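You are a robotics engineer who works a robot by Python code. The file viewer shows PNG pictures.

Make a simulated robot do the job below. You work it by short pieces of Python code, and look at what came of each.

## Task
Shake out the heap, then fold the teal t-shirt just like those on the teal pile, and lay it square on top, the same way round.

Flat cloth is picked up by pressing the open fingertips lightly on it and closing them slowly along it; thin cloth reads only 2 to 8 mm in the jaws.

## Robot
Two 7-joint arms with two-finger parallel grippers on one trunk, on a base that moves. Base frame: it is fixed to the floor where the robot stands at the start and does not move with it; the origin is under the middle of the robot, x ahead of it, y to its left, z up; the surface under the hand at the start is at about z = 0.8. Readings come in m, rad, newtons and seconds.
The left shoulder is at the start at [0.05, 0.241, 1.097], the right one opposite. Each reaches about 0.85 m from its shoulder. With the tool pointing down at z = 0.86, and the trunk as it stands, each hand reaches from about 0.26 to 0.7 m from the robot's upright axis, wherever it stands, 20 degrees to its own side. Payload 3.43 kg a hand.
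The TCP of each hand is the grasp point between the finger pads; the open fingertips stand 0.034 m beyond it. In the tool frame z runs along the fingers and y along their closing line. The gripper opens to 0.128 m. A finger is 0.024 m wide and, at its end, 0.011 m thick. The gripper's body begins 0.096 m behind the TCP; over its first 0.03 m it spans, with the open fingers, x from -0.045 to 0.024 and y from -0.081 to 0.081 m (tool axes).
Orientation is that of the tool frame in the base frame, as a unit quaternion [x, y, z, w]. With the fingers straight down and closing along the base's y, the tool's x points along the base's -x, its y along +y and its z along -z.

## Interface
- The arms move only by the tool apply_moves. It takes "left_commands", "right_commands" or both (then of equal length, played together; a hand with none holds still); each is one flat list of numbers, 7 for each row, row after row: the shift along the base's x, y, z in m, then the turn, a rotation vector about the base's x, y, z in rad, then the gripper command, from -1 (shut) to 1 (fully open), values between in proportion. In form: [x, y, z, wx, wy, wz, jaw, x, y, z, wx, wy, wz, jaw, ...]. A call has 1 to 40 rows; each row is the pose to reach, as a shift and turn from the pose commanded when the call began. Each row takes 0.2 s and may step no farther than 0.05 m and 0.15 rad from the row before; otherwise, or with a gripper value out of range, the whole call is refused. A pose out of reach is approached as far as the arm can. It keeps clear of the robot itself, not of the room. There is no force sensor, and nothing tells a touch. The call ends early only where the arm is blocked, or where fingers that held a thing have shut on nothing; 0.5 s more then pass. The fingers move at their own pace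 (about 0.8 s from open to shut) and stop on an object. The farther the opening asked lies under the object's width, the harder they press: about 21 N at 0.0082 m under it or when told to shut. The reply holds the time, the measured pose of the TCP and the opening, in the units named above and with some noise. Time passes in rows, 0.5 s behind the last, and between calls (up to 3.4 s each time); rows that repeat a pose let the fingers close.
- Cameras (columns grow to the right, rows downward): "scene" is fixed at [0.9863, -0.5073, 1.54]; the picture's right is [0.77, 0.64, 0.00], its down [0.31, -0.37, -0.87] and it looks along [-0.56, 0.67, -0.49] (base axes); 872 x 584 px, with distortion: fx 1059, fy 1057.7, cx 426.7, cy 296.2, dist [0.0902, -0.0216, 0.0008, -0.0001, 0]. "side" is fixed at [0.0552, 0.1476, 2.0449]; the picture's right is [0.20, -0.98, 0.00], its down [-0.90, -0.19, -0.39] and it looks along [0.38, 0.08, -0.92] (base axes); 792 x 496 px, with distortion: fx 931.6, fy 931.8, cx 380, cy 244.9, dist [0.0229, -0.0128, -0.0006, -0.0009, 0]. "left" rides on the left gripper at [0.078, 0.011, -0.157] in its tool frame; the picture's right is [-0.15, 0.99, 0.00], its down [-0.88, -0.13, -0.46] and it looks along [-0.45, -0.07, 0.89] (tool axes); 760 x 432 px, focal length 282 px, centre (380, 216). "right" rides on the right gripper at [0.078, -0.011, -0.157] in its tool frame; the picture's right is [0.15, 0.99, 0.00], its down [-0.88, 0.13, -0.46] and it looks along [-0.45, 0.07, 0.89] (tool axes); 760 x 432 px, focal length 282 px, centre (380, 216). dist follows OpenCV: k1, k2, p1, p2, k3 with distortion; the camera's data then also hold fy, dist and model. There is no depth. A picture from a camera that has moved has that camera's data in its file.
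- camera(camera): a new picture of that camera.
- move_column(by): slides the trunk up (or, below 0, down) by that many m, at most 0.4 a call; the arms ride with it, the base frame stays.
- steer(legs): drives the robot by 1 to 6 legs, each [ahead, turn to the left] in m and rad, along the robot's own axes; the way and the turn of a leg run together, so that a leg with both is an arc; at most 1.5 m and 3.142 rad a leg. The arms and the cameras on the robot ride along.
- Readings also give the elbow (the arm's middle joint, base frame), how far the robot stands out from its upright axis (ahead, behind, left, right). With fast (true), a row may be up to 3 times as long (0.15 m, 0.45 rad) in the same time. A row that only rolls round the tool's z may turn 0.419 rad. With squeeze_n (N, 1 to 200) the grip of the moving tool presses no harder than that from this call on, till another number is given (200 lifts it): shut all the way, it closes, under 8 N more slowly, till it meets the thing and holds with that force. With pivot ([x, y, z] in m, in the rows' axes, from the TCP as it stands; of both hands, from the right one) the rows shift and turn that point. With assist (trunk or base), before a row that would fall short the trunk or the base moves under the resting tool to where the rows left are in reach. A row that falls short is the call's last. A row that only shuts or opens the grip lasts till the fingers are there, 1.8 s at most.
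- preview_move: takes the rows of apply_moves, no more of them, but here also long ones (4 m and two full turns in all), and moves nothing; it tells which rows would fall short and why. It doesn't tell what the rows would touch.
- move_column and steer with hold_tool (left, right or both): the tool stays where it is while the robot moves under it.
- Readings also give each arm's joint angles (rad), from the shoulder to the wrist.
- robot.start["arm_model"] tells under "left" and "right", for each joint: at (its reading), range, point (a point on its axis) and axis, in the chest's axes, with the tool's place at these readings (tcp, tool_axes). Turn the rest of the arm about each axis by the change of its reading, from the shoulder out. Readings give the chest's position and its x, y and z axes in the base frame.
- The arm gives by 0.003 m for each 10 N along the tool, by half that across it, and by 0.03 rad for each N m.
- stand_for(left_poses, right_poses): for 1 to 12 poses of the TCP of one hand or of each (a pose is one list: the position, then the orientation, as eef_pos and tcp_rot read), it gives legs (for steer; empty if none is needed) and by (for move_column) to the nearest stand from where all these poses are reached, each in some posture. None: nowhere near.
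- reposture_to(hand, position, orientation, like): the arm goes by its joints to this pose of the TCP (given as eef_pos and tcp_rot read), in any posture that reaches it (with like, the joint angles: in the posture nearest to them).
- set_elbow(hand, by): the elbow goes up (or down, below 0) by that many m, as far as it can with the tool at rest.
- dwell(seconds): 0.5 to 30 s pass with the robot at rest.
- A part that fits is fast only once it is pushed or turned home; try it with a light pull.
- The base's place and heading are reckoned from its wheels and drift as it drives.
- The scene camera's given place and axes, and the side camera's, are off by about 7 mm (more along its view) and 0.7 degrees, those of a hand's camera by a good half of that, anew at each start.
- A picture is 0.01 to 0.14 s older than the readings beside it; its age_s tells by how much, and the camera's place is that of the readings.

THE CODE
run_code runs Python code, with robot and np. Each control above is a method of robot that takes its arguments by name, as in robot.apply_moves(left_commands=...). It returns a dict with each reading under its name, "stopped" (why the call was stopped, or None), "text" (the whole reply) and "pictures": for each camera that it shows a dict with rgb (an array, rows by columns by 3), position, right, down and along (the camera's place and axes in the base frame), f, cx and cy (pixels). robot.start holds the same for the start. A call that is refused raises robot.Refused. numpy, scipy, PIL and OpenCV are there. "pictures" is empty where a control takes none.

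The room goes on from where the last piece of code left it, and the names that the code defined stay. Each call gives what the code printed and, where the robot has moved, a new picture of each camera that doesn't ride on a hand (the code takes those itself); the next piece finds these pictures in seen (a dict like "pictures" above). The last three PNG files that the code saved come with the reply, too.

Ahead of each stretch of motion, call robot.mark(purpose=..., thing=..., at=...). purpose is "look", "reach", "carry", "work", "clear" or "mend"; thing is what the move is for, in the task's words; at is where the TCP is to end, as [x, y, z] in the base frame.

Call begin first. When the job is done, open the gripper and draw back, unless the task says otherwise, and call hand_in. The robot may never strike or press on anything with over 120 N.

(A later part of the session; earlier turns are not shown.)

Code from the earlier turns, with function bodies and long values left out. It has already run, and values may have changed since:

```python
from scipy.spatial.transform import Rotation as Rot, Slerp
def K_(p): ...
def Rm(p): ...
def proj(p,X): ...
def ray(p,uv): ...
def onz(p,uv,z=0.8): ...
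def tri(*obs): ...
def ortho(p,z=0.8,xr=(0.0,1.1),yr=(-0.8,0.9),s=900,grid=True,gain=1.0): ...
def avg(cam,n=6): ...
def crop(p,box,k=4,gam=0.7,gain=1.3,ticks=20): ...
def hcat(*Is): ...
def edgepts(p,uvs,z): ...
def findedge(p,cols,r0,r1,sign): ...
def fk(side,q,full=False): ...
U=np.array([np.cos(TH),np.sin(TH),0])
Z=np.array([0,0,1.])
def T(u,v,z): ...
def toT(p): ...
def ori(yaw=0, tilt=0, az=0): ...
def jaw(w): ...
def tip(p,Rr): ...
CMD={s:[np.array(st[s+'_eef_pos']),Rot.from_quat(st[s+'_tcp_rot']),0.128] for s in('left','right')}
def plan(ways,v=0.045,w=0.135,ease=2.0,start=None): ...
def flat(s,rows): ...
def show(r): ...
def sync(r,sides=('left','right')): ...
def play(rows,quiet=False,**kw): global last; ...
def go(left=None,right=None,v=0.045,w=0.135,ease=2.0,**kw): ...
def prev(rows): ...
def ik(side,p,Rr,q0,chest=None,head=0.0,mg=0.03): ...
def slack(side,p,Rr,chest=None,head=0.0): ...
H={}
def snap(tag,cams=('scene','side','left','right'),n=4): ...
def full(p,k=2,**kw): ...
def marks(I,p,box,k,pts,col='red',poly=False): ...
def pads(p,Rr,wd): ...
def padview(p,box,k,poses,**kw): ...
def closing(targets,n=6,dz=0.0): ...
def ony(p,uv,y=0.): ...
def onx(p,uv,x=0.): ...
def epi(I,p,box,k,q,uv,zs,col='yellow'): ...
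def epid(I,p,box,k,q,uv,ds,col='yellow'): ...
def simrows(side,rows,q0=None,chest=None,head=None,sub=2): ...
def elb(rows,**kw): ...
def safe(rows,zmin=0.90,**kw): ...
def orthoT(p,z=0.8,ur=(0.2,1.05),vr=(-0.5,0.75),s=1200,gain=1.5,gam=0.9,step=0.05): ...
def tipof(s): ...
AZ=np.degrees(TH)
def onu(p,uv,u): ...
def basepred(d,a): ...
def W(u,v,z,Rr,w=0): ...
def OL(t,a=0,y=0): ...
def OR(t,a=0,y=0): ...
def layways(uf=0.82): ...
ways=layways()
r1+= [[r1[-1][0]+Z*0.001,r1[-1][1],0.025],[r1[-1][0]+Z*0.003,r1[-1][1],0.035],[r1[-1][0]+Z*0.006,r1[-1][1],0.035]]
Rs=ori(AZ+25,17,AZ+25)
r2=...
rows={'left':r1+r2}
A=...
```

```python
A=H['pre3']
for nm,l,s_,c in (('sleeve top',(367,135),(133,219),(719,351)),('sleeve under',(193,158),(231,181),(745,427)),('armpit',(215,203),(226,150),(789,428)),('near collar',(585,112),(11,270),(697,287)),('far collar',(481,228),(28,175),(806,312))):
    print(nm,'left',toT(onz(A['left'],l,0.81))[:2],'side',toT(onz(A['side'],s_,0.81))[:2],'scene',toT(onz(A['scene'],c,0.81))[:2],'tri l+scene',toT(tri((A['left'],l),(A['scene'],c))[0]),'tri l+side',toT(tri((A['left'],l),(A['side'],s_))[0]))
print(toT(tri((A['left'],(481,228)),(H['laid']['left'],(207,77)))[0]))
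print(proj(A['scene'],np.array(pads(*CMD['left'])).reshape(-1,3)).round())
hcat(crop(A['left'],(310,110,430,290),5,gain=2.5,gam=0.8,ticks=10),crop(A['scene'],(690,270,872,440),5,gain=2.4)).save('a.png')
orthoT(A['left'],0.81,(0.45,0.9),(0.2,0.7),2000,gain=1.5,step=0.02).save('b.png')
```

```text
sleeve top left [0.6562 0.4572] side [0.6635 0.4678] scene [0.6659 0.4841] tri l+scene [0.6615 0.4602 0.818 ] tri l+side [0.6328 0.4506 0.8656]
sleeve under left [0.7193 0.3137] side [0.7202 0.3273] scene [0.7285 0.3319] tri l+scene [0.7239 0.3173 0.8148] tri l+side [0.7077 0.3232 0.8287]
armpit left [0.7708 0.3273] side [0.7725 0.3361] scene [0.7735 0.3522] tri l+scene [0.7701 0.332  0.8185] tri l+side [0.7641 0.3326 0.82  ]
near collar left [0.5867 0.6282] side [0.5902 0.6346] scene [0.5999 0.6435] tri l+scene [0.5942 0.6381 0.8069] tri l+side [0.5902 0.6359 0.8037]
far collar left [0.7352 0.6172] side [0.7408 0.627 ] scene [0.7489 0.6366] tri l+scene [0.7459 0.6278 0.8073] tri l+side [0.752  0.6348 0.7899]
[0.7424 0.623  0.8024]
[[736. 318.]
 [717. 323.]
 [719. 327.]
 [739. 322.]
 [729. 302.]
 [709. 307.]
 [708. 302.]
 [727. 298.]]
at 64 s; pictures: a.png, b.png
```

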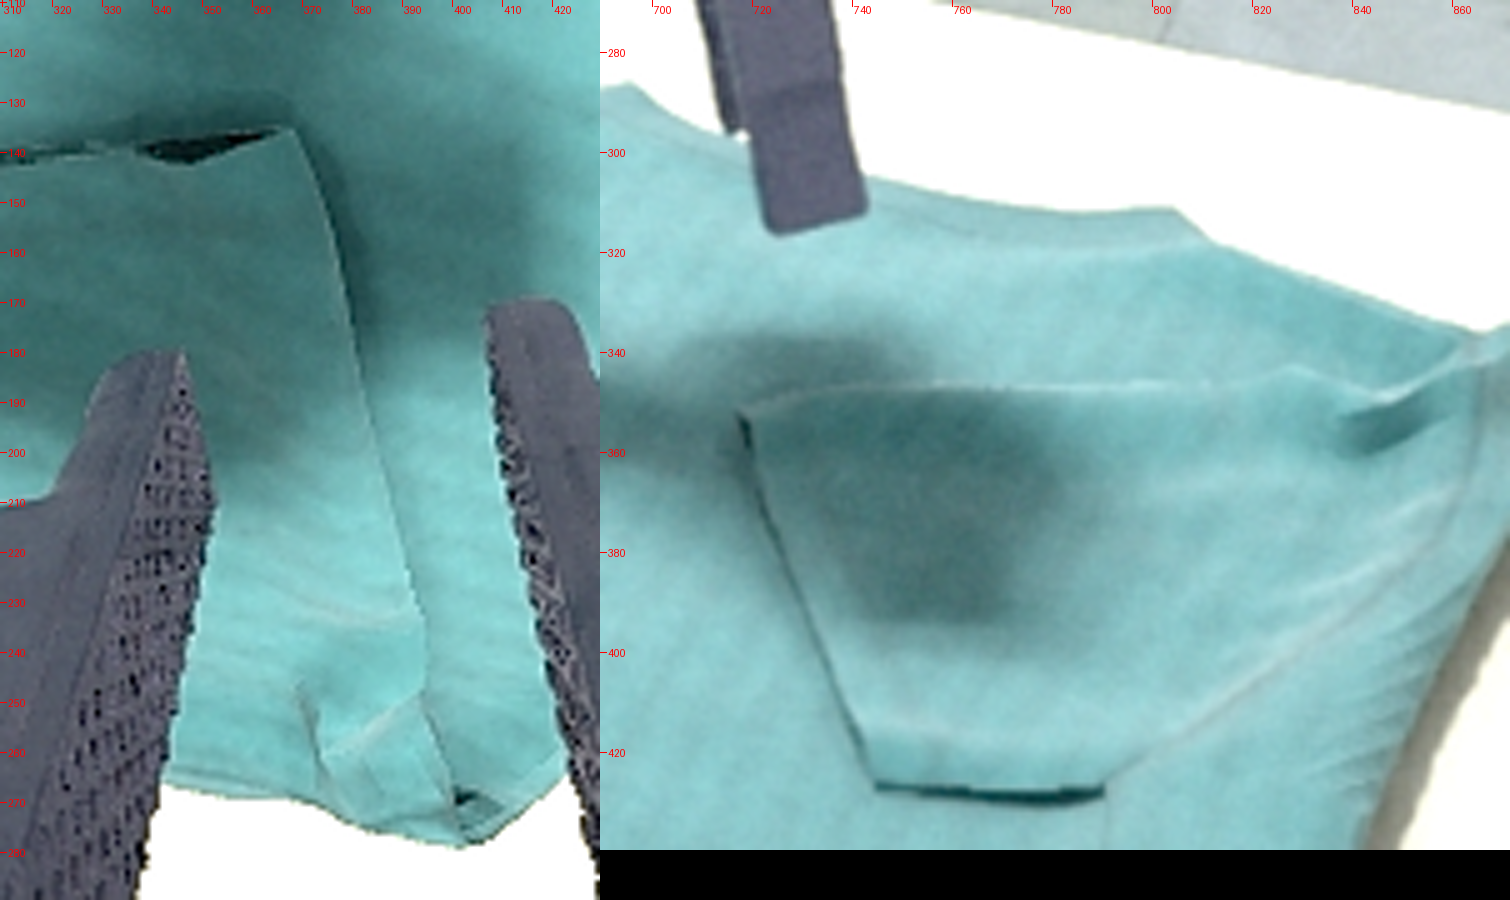

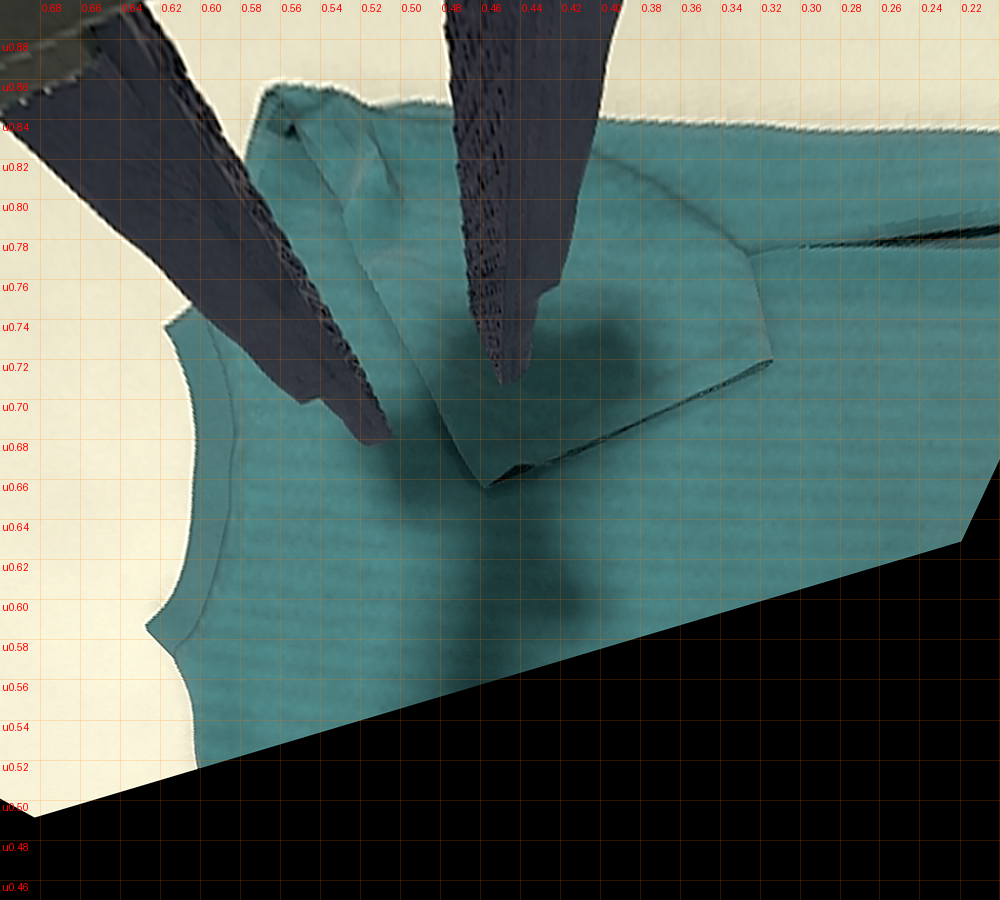

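```python
Rs=Rot.from_rotvec(T(np.cos(np.radians(28)),np.sin(np.radians(28)),0)*np.radians(3))*ori(AZ+28,6,AZ+28)
g=W(0.677,0.454,0.8075,Rs,0.04); print(np.round([[toT(c) for c in q] for q in pads(*g)],4))
rows=plan({'left':[W(0.675,0.455,0.83,Rs,0.04),g]},v=0.025)
if safe(rows):
    play(rows)
    play(closing({'left':0.0},3,0.0))
    robot.mark(purpose='work',thing='fold the far side of the t-shirt onto its back',at=[float(x) for x in T(0.58,0.455,0.85)])
    go(left=[W(0.672,0.454,0.835,Rs,0)],v=0.02)
    A=snap('g3',n=4)
    hcat(crop(A['left'],(200,60,560,300),3,gain=2.0,gam=0.8),crop(A['scene'],(660,260,872,440),3,gain=2.4)).save('a.png')
```

```text
[[[0.6969 0.4419 0.8077]
  [0.6758 0.4308 0.8052]
  [0.681  0.4211 0.8046]
  [0.7021 0.4322 0.8071]]

 [[0.6782 0.4772 0.8098]
  [0.6571 0.4661 0.8073]
  [0.6519 0.4758 0.8079]
  [0.673  0.4869 0.8104]]]
left elbow zmin 1.087 wrist zmin 1.076 elbow end [0.244 0.506 1.087] err 0.0002 q [ 1.53  0.86 -1.57  0.87  1.47 -1.47  0.58]
4 rows: every row is in reach
t=65.6 stopped=None
 left: [0.5476, 0.5989, 0.8413] T[0.6748 0.4508 0.8413] err [0.0001 0.     0.    ] 0.007 w=0.0395 q=[1.539, 0.857, -1.592, 0.866, 1.487, -1.463, 0.569]
 right: [0.795, 0.1408, 0.8661] T[ 0.8056 -0.0532  0.8661] err [0.0001 0.     0.0008] 0.010 w=0.0034 q=[1.59, -0.072, -1.92, 0.667, 1.389, -0.77, -0.693]
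 chest [0.0592, 0.005, 1.0975] base [0.0563, 0.0037, 0.171]
t=71.7 stopped=None
 left: [0.547, 0.5992, 0.8419] T[0.6743 0.4512 0.8419] err [-0.0005  0.0003  0.0006] 0.006 w=0.0049 q=[1.539, 0.86, -1.59, 0.869, 1.487, -1.463, 0.569]
 right: [0.7949, 0.1409, 0.8661] T[ 0.8055 -0.0531  0.8661] err [0.     0.0001 0.0008] 0.010 w=0.0034 q=[1.59, -0.072, -1.92, 0.667, 1.389, -0.768, -0.693]
 chest [0.0591, 0.005, 1.0975] base [0.0563, 0.0037, 0.171]
t=72.8 stopped=None
 left: [0.5423, 0.5984, 0.8688] T[0.6695 0.4515 0.8688] err [-0.0003  0.0007  0.    ] 0.006 w=0.0046 q=[1.585, 0.885, -1.574, 0.913, 1.477, -1.522, 0.581]
 right: [0.795, 0.1409, 0.866] T[ 0.8056 -0.0531  0.866 ] err [0.0001 0.0001 0.0007] 0.010 w=0.0034 q=[1.59, -0.072, -1.92, 0.667, 1.389, -0.768, -0.693]
 chest [0.0592, 0.0051, 1.0974] base [0.0563, 0.0037, 0.171]
at 73 s; pictures: scene, side, a.png
```

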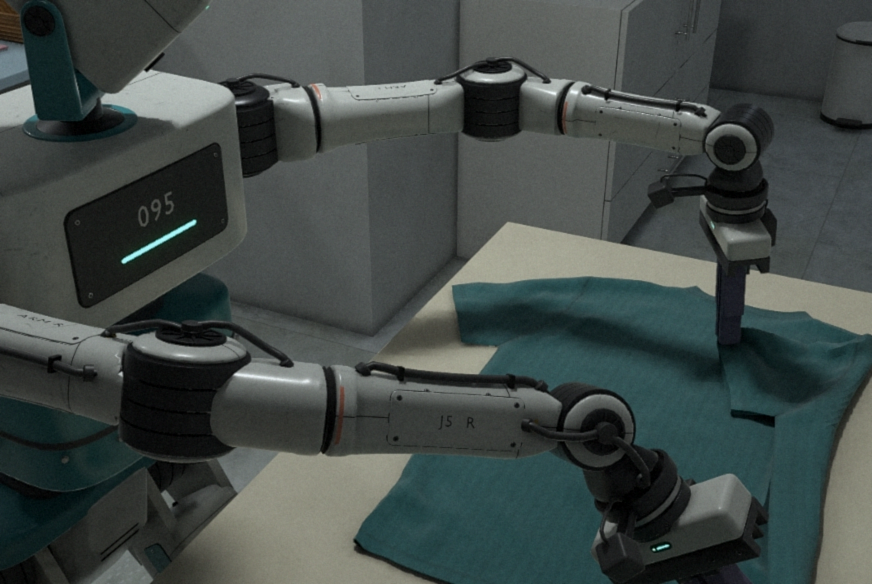

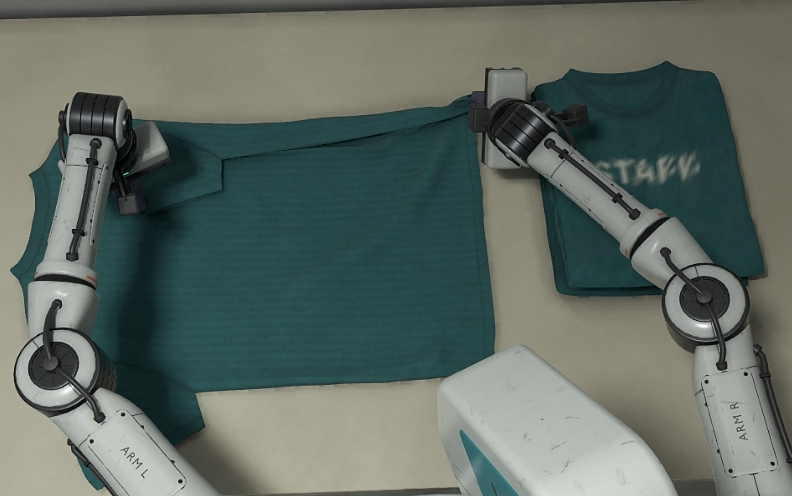

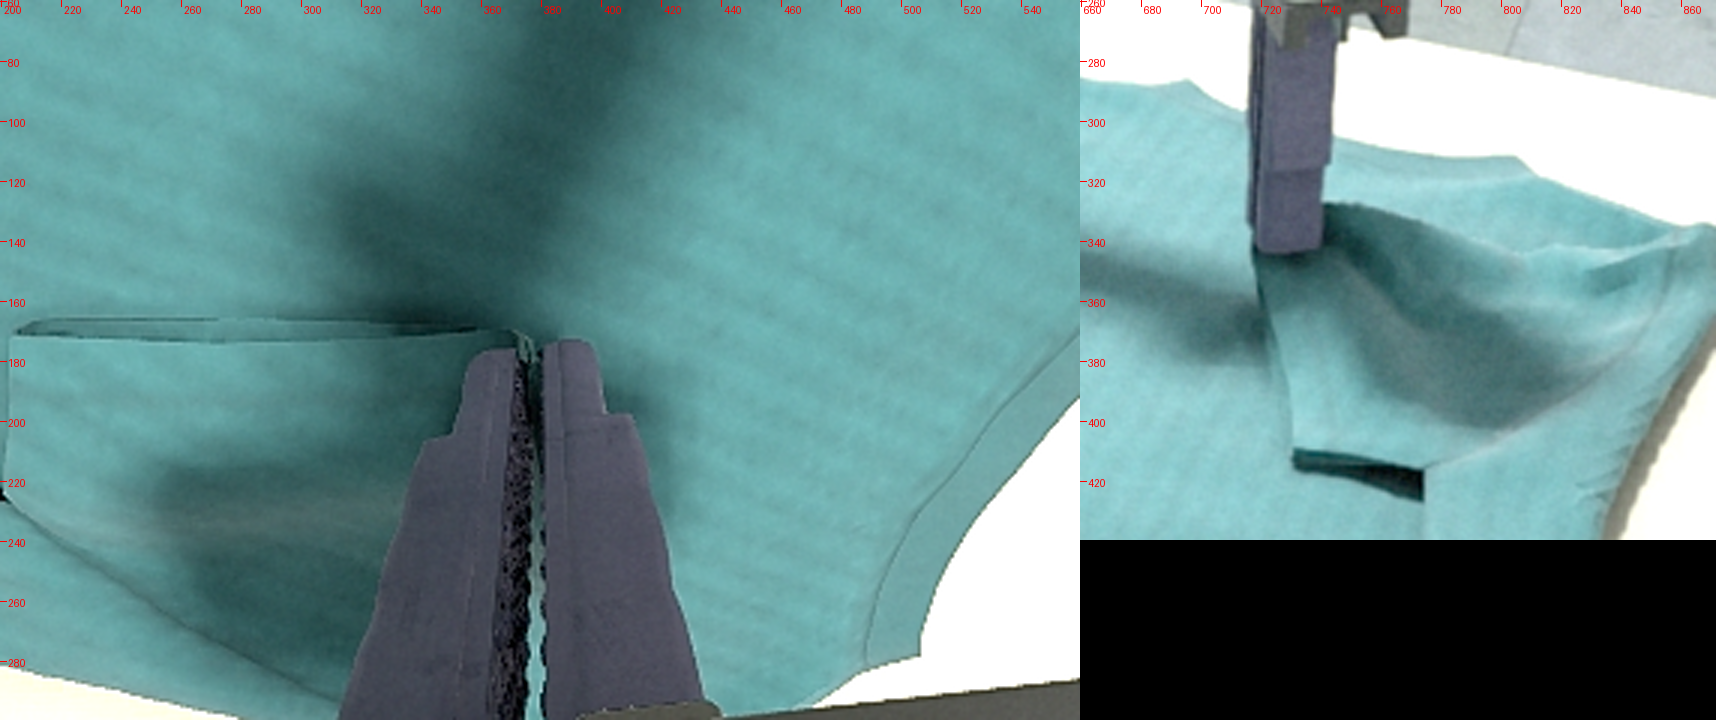

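```python
Rs2=ori(AZ+25,12,AZ+25)
rows=plan({'left':[W(0.635,0.449,0.848,Rs2),W(0.592,0.443,0.826,Rs2)],'right':[W(0.775,-0.048,0.86,OR(44,8)),W(0.728,-0.046,0.828,OR(45,6))]},v=0.018)
if safe(rows):
    play(rows)
    A=snap('fold1',n=5)
    orthoT(A['side'],0.81,(0.2,1.0),(-0.3,0.75),1400,gain=1.7).save('a.png')
    hcat(orthoT(A['left'],0.812,(0.4,0.9),(0.15,0.7),1400,gain=1.5),orthoT(A['right'],0.812,(0.4,0.9),(-0.2,0.3),1400,gain=1.5)).save('b.png')
```

```text
left elbow zmin 1.096 wrist zmin 1.090 elbow end [0.126 0.556 1.096] err 0.0003 q [ 1.56  1.28 -1.58  1.58  1.41 -1.41  0.82]
right elbow zmin 1.105 wrist zmin 1.019 elbow end [ 0.456 -0.199  1.139] err 0.0003 q [ 1.74  0.14 -2.06  1.41  0.94 -0.87  0.03]
8 rows: every row is in reach
t=74.9 stopped=None
 left: [0.4636, 0.5665, 0.8598] T[0.5855 0.4394 0.8598] err [ 0.0001 -0.0007  0.0005] 0.005 w=0.0046 q=[1.548, 1.274, -1.564, 1.583, 1.407, -1.415, 0.829]
 right: [0.6951, 0.1208, 0.8522] T[ 0.7038 -0.0487  0.8522] err [-0.0002 -0.0003  0.0002] 0.003 w=0.003 q=[1.754, 0.133, -2.094, 1.41, 0.953, -0.855, 0.051]
 chest [0.0592, 0.0051, 1.098] base [0.0563, 0.0037, 0.171]
at 75 s; pictures: scene, side, a.png, b.png
```

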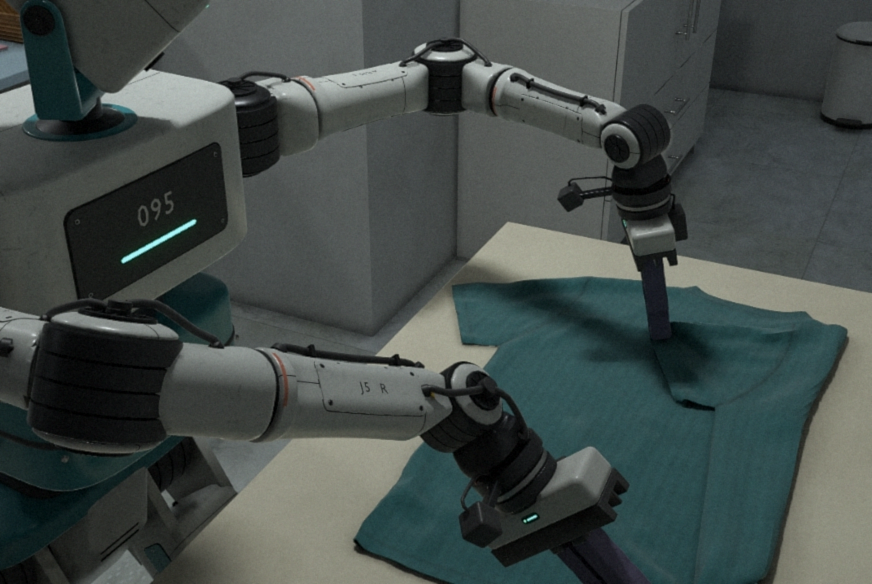

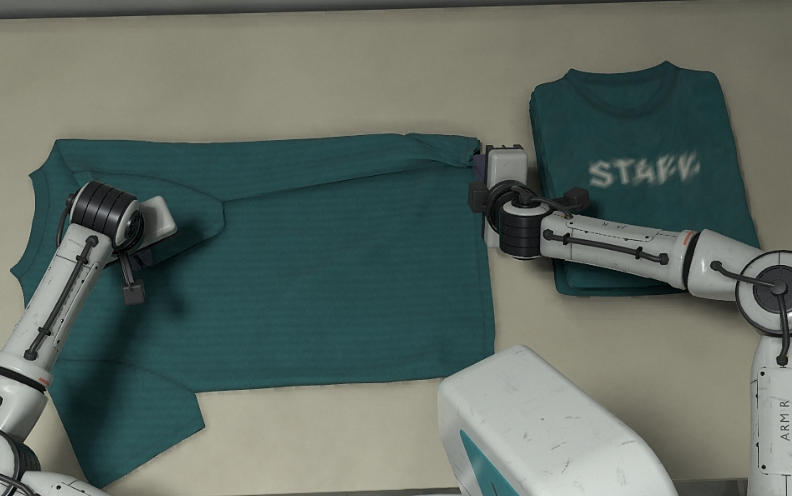

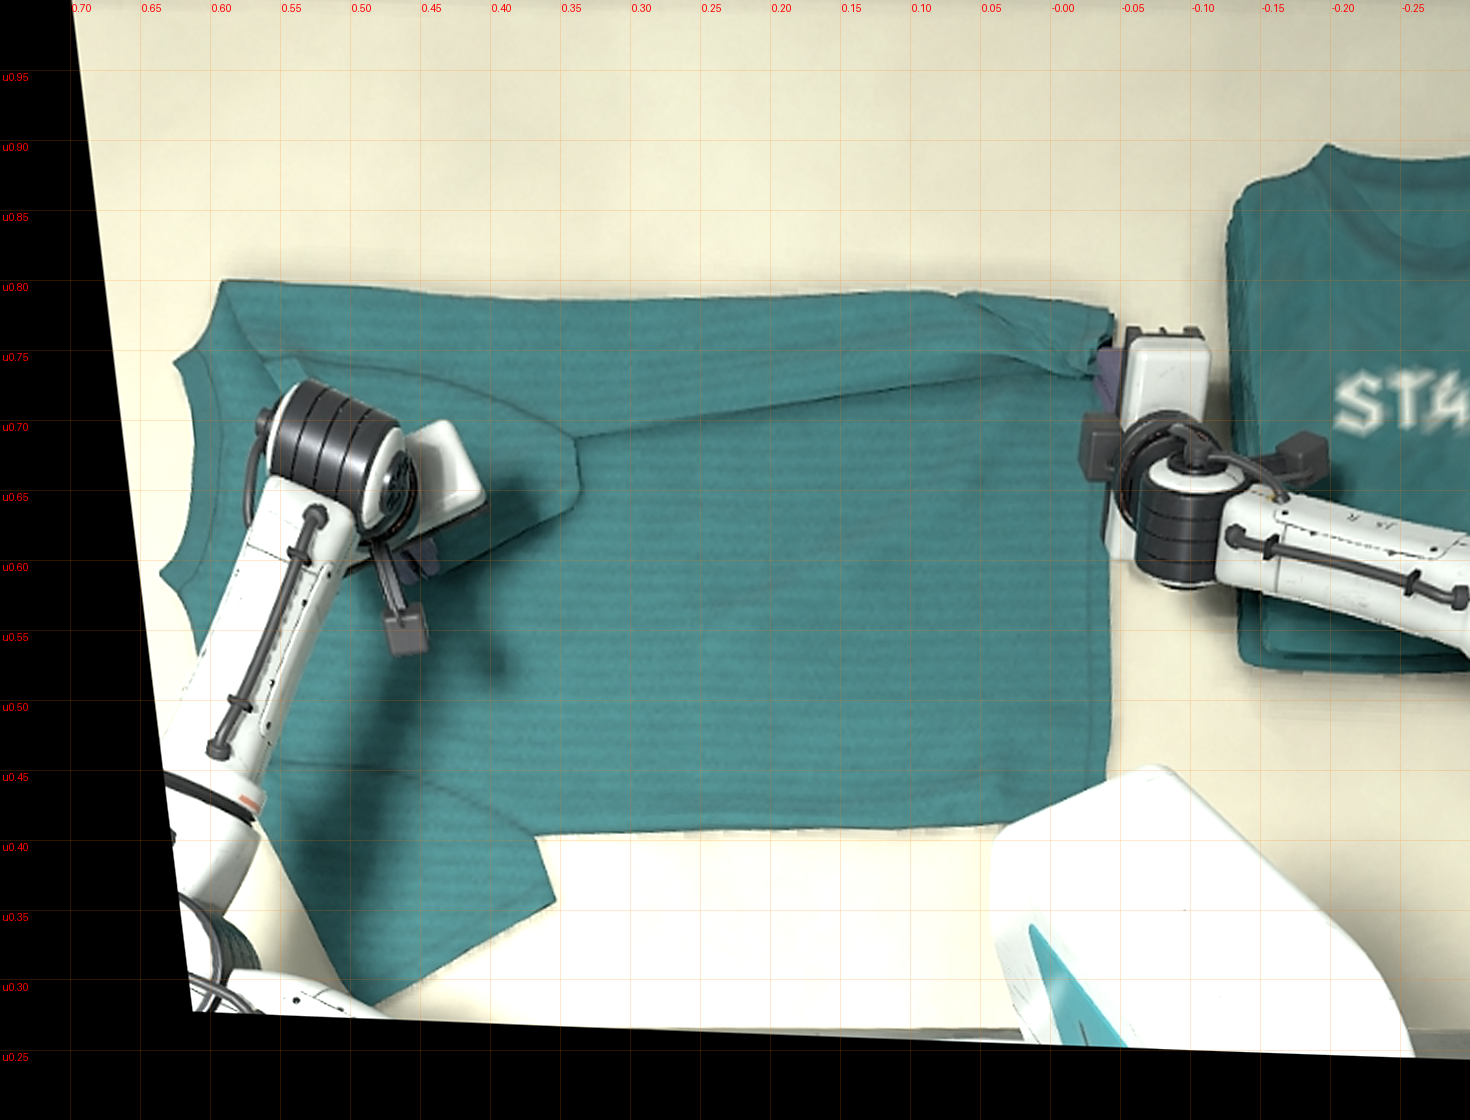

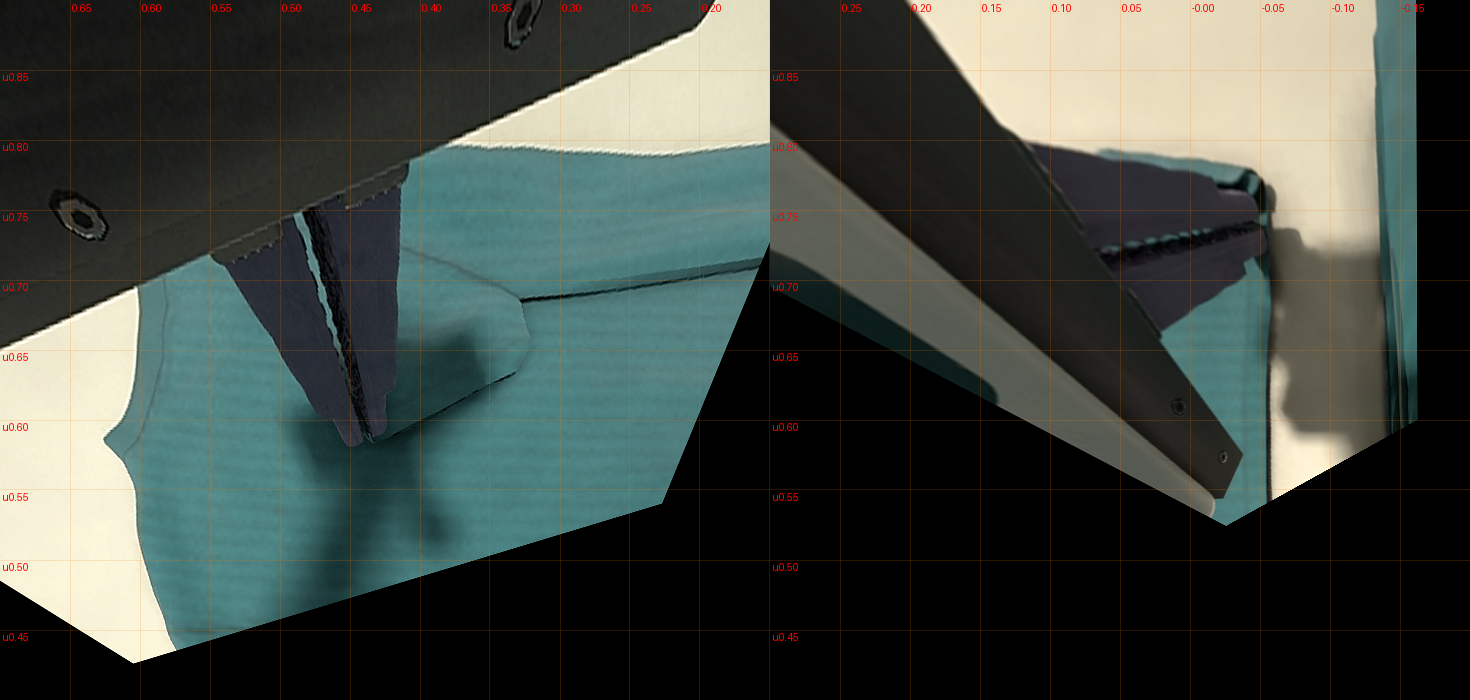

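```python
hcat(crop(A['side'],(330,115,520,210),6,gain=2.2,gam=1),crop(A['right'],(280,130,460,290),4,gain=1.8,gam=0.8)).save('a.png')
crop(H['laid']['side'],(230,80,500,190),6,gain=2.2,gam=1).save('b.png')
```

```text
at 75 s; pictures: a.png, b.png
```

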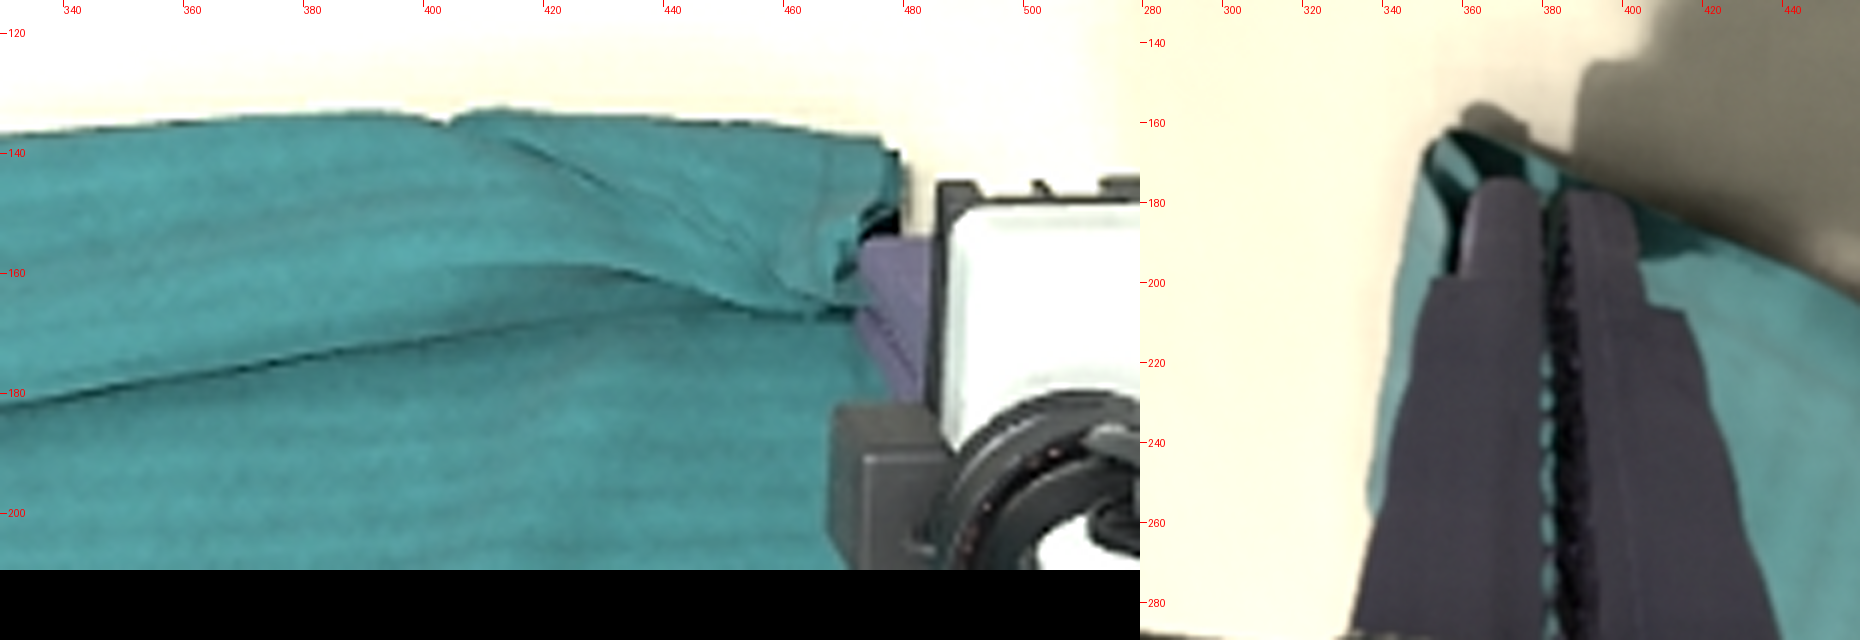

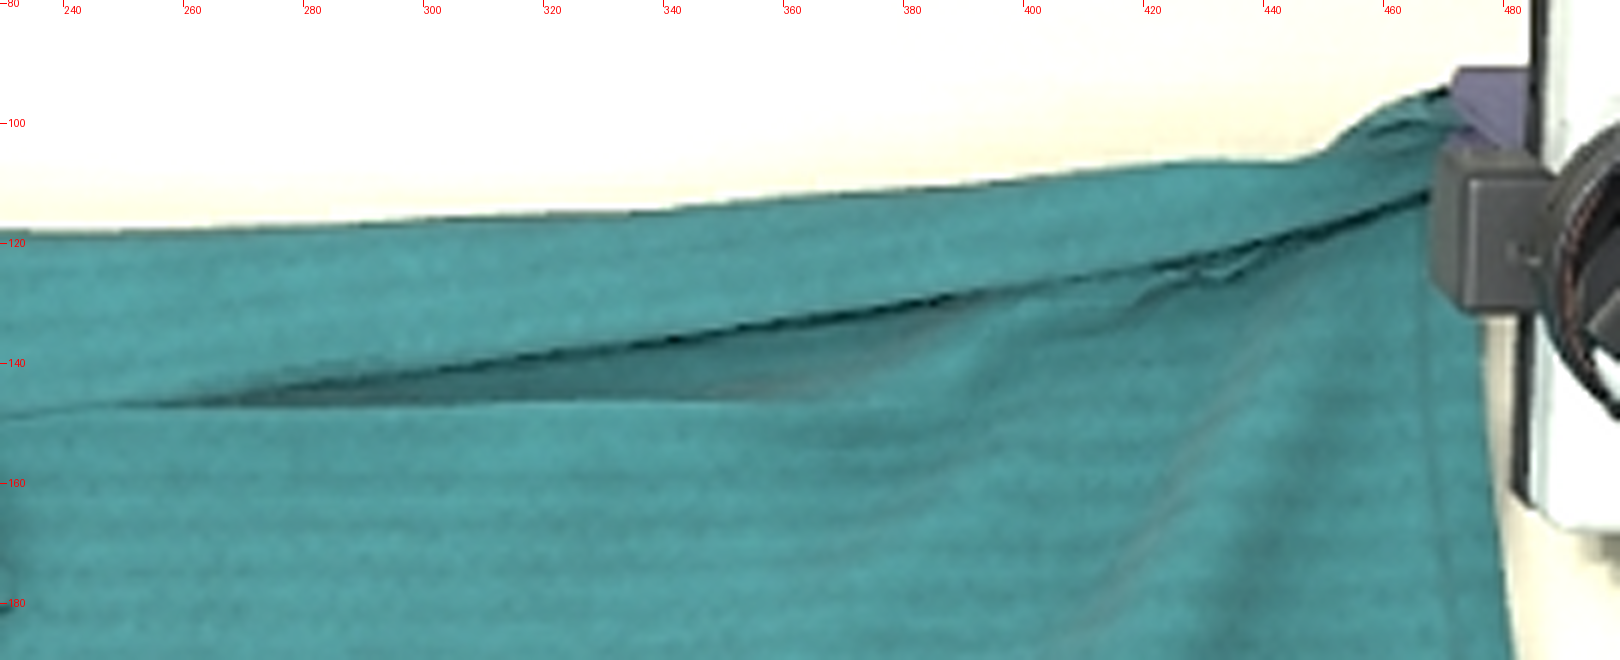

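```python
ra=plan({'left':[W(0.585,0.444,0.818,Rs2)],'right':[W(0.706,-0.052,0.828,OR(47,5))]},v=0.012,ease=1)
e={s:ra[s][-1] for s in ra}
n_=T(-0.42,0.9,0)
for k,wd in enumerate((0.015,0.028,0.04,0.04)):
    ra['left'].append([e['left'][0]+n_*wd*0.35+Z*0.001*k,e['left'][1],wd])
    ra['right'].append([e['right'][0]-U*0.003*(k+1)+Z*0.0005*k,e['right'][1],wd*0.8])
robot.mark(purpose='work',thing='fold the far side of the t-shirt onto its back',at=[float(x) for x in e['left'][0]])
RLn=ori(AZ-62,8,AZ+28); RRn=OR(8,0)
rb=plan({'left':[W(0.565,0.462,0.865,ori(AZ+18,12,AZ+25),0.04),W(0.30,0.468,0.875,RLn,0.04)],'right':[W(0.655,-0.05,0.86,OR(43,5),0.035),W(0.415,-0.035,0.875,RRn,0.04)]},start={s:ra[s][-1] for s in ra})
if safe({s:ra[s]+rb[s] for s in ra}):
    play(ra)
    robot.mark(purpose='reach',thing='near sleeve and near hem corner of the t-shirt',at=[float(x) for x in T(0.30,0.468,0.836)])
    play(rb)
    A=snap('pre4',n=5)
    orthoT(A['side'],0.81,(0.2,1.0),(-0.3,0.75),1400,gain=1.7).save('a.png')
    hcat(orthoT(A['left'],0.804,(0.2,0.6),(0.25,0.65),2000,gain=1.3,step=0.02),orthoT(A['right'],0.804,(0.25,0.65),(-0.2,0.2),2000,gain=1.3,step=0.02)).save('b.png')
```

```text
left elbow zmin 1.082 wrist zmin 1.082 elbow end [-0.142  0.48   1.082] err 0.0003 q [ 1.68  2.21 -1.45  2.37  1.59 -1.66 -0.86]
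right elbow zmin 1.147 wrist zmin 1.012 elbow end [ 0.436 -0.228  1.218] err 0.0002 q [ 1.99  0.23 -1.8   2.    1.75 -1.3   0.07]
19 rows: every row is in reach
t=76.3 stopped=None
 left: [0.4479, 0.5771, 0.8545] T[0.5728 0.4534 0.8545] err [ 0.0001 -0.0002  0.0002] 0.003 w=0.0395 q=[1.532, 1.326, -1.562, 1.607, 1.408, -1.398, 0.805]
 right: [0.663, 0.1071, 0.853] T[ 0.6694 -0.0544  0.853 ] err [ 0.0002 -0.0002  0.0003] 0.004 w=0.0315 q=[1.792, 0.182, -2.121, 1.604, 0.824, -0.93, 0.22]
 chest [0.0591, 0.005, 1.0974] base [0.0563, 0.0037, 0.171]
t=79.4 stopped=None
 left: [0.1757, 0.5223, 0.9086] T[0.2954 0.4652 0.9086] err [-0.0003 -0.0007 -0.0001] 0.007 w=0.0395 q=[1.702, 2.21, -1.449, 2.372, 1.585, -1.677, -0.86]
 right: [0.4067, 0.0639, 0.9087] T[ 0.4102 -0.0351  0.9087] err [-0.0001 -0.0001  0.    ] 0.002 w=0.0384 q=[2.009, 0.23, -1.813, 2.002, 1.77, -1.29, 0.07]
 chest [0.0592, 0.005, 1.0958] base [0.0563, 0.0037, 0.171]
at 79 s; pictures: scene, side, a.png, b.png
```

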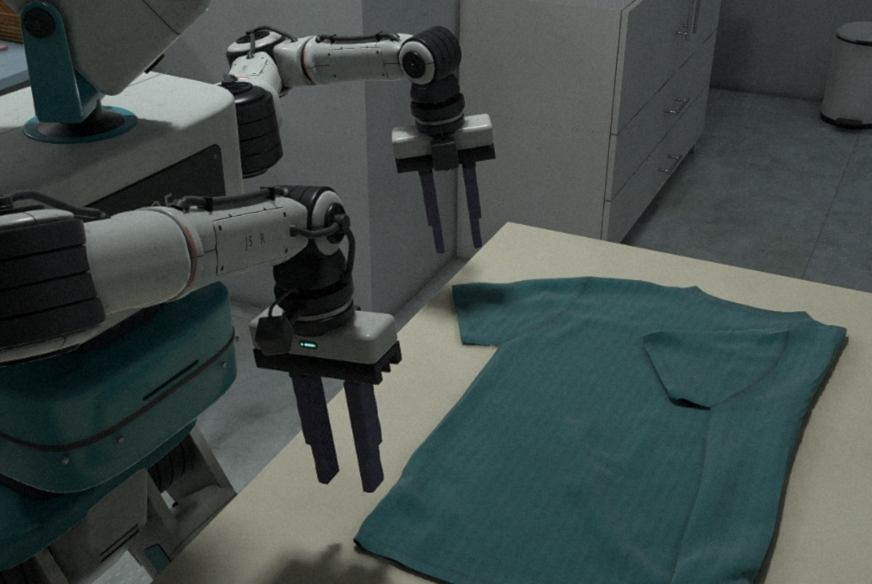

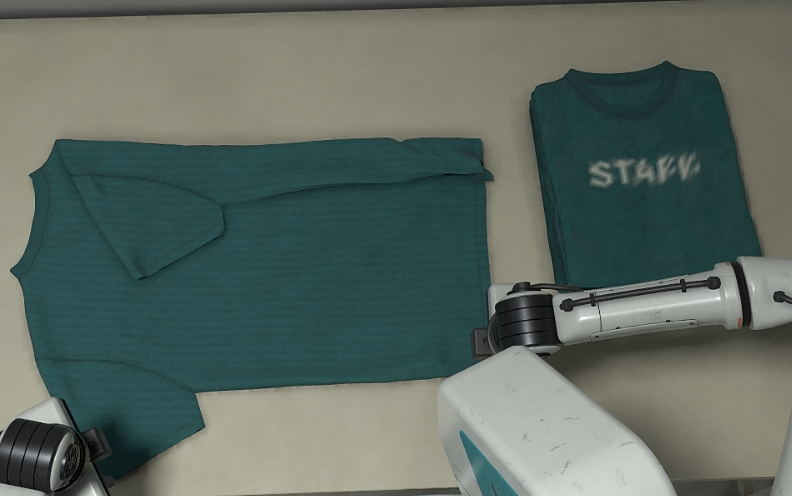

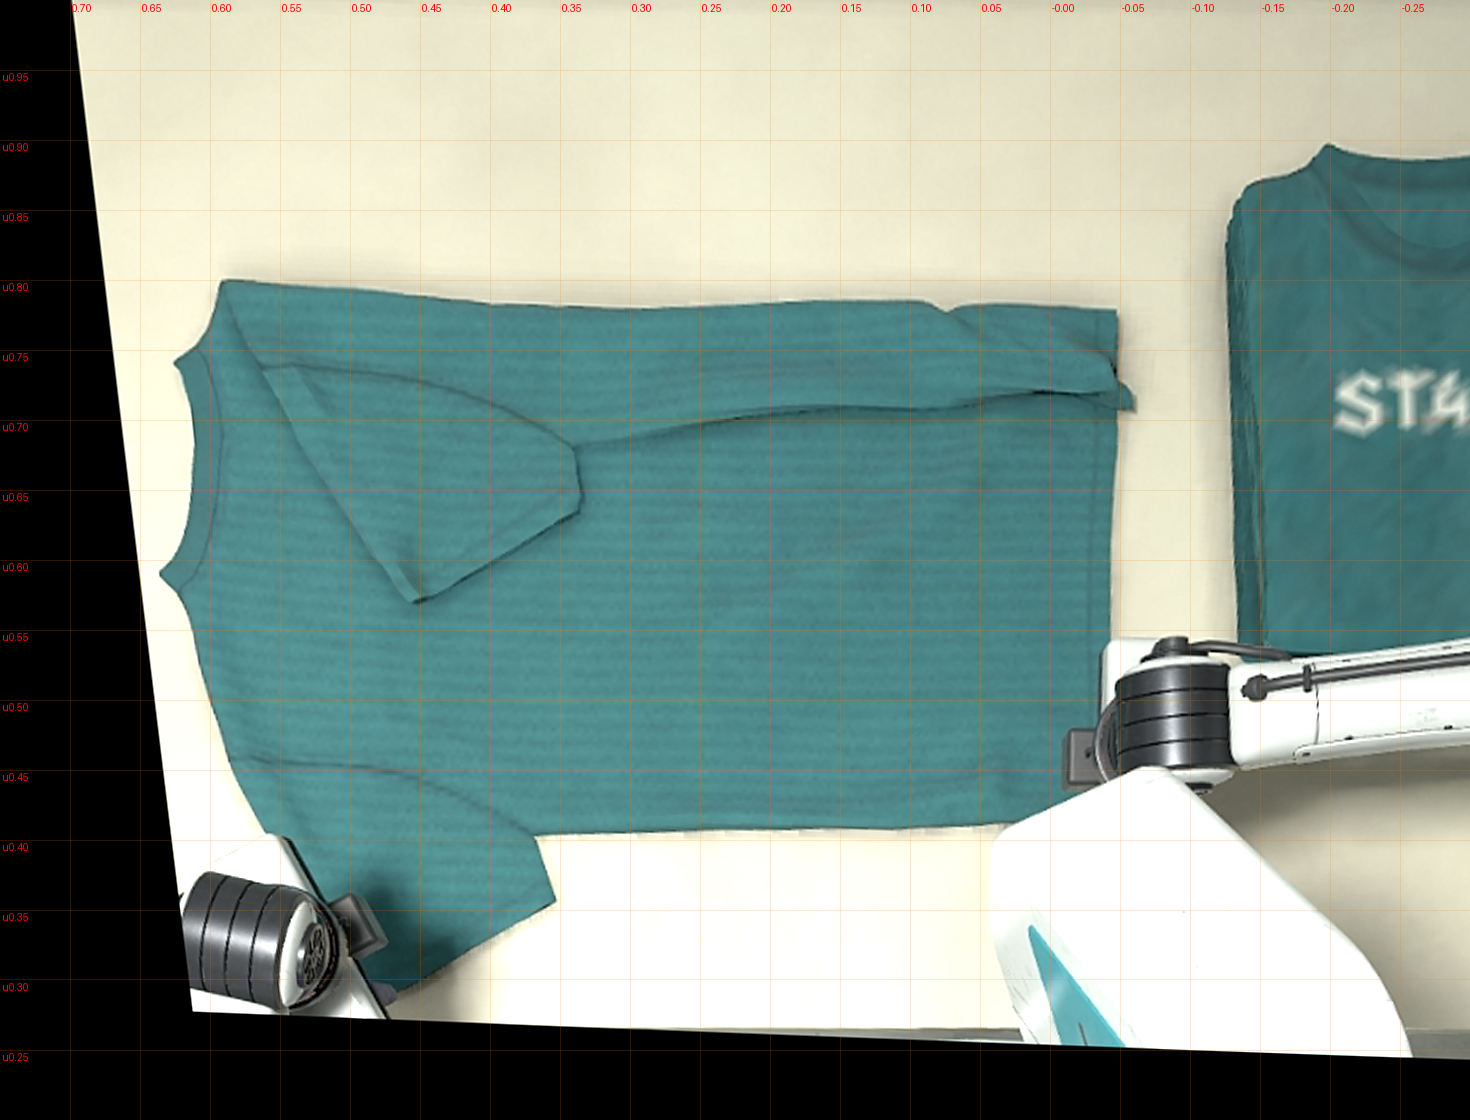

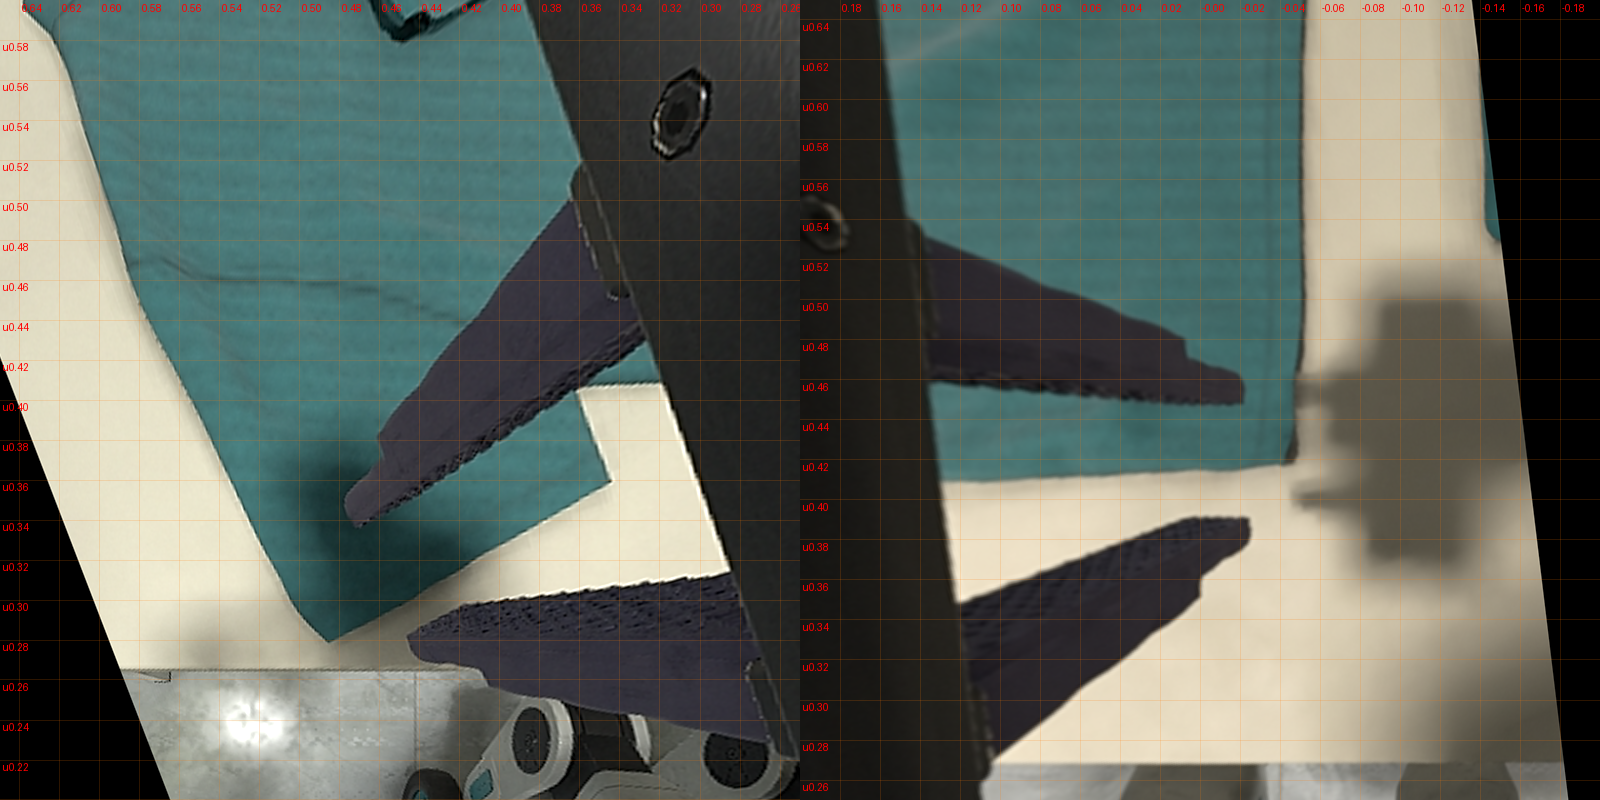

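```python
RLn=ori(AZ-61,5,AZ+29); RRn=OR(5,0)
rows=plan({'left':[W(0.2997,0.469,0.822,RLn,0.04),W(0.2997,0.469,0.8025,RLn,0.04)],'right':[W(0.427,-0.027,0.822,RRn,0.04),W(0.427,-0.027,0.8025,RRn,0.04)]},v=0.025)
if safe(rows):
    play(rows)
    play(closing({'left':0.0,'right':0.0},4,{'left':T(0.87*0.009,0.49*0.009,-0.002),'right':T(0.009,0,-0.002)}))
    A=snap('g4',n=4)
    hcat(crop(A['left'],(280,110,470,280),4,gain=1.8,gam=0.8),crop(A['right'],(290,110,480,280),4,gain=1.8,gam=0.8)).save('a.png')
```

```text
left elbow zmin 1.077 wrist zmin 1.072 elbow end [-0.138  0.484  1.081] err 0.0003 q [ 1.65  2.19 -1.71  2.33  1.43 -1.48 -0.84]
right elbow zmin 1.178 wrist zmin 1.072 elbow end [ 0.449 -0.207  1.178] err 0.0002 q [ 1.86  0.17 -1.93  1.91  1.66 -1.2   0.04]
5 rows: every row is in reach
t=80.9 stopped=None
 left: [0.1765, 0.5245, 0.8366] T[0.2967 0.4672 0.8366] err [-0.0003 -0.0005  0.0002] 0.006 w=0.0395 q=[1.648, 2.19, -1.717, 2.337, 1.417, -1.477, -0.843]
 right: [0.4176, 0.075, 0.8366] T[ 0.4234 -0.0269  0.8366] err [-0.0006 -0.0001  0.0002] 0.001 w=0.0384 q=[1.85, 0.171, -1.92, 1.908, 1.653, -1.208, 0.047]
 chest [0.0591, 0.005, 1.0974] base [0.0563, 0.0037, 0.171]
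t=82.1 stopped=None
 left: [0.1833, 0.5311, 0.8369] T[0.3049 0.4719 0.8369] err [-0.0001 -0.0001  0.0025] 0.008 w=0.0027 q=[1.648, 2.159, -1.717, 2.304, 1.422, -1.471, -0.846]
 right: [0.4264, 0.077, 0.8362] T[ 0.4324 -0.0271  0.8362] err [-0.0005 -0.0002  0.0018] 0.002 w=0.003 q=[1.854, 0.168, -1.932, 1.874, 1.665, -1.196, 0.014]
 chest [0.0587, 0.0046, 1.098] base [0.0563, 0.0037, 0.171]
at 82 s; pictures: scene, side, a.png
```

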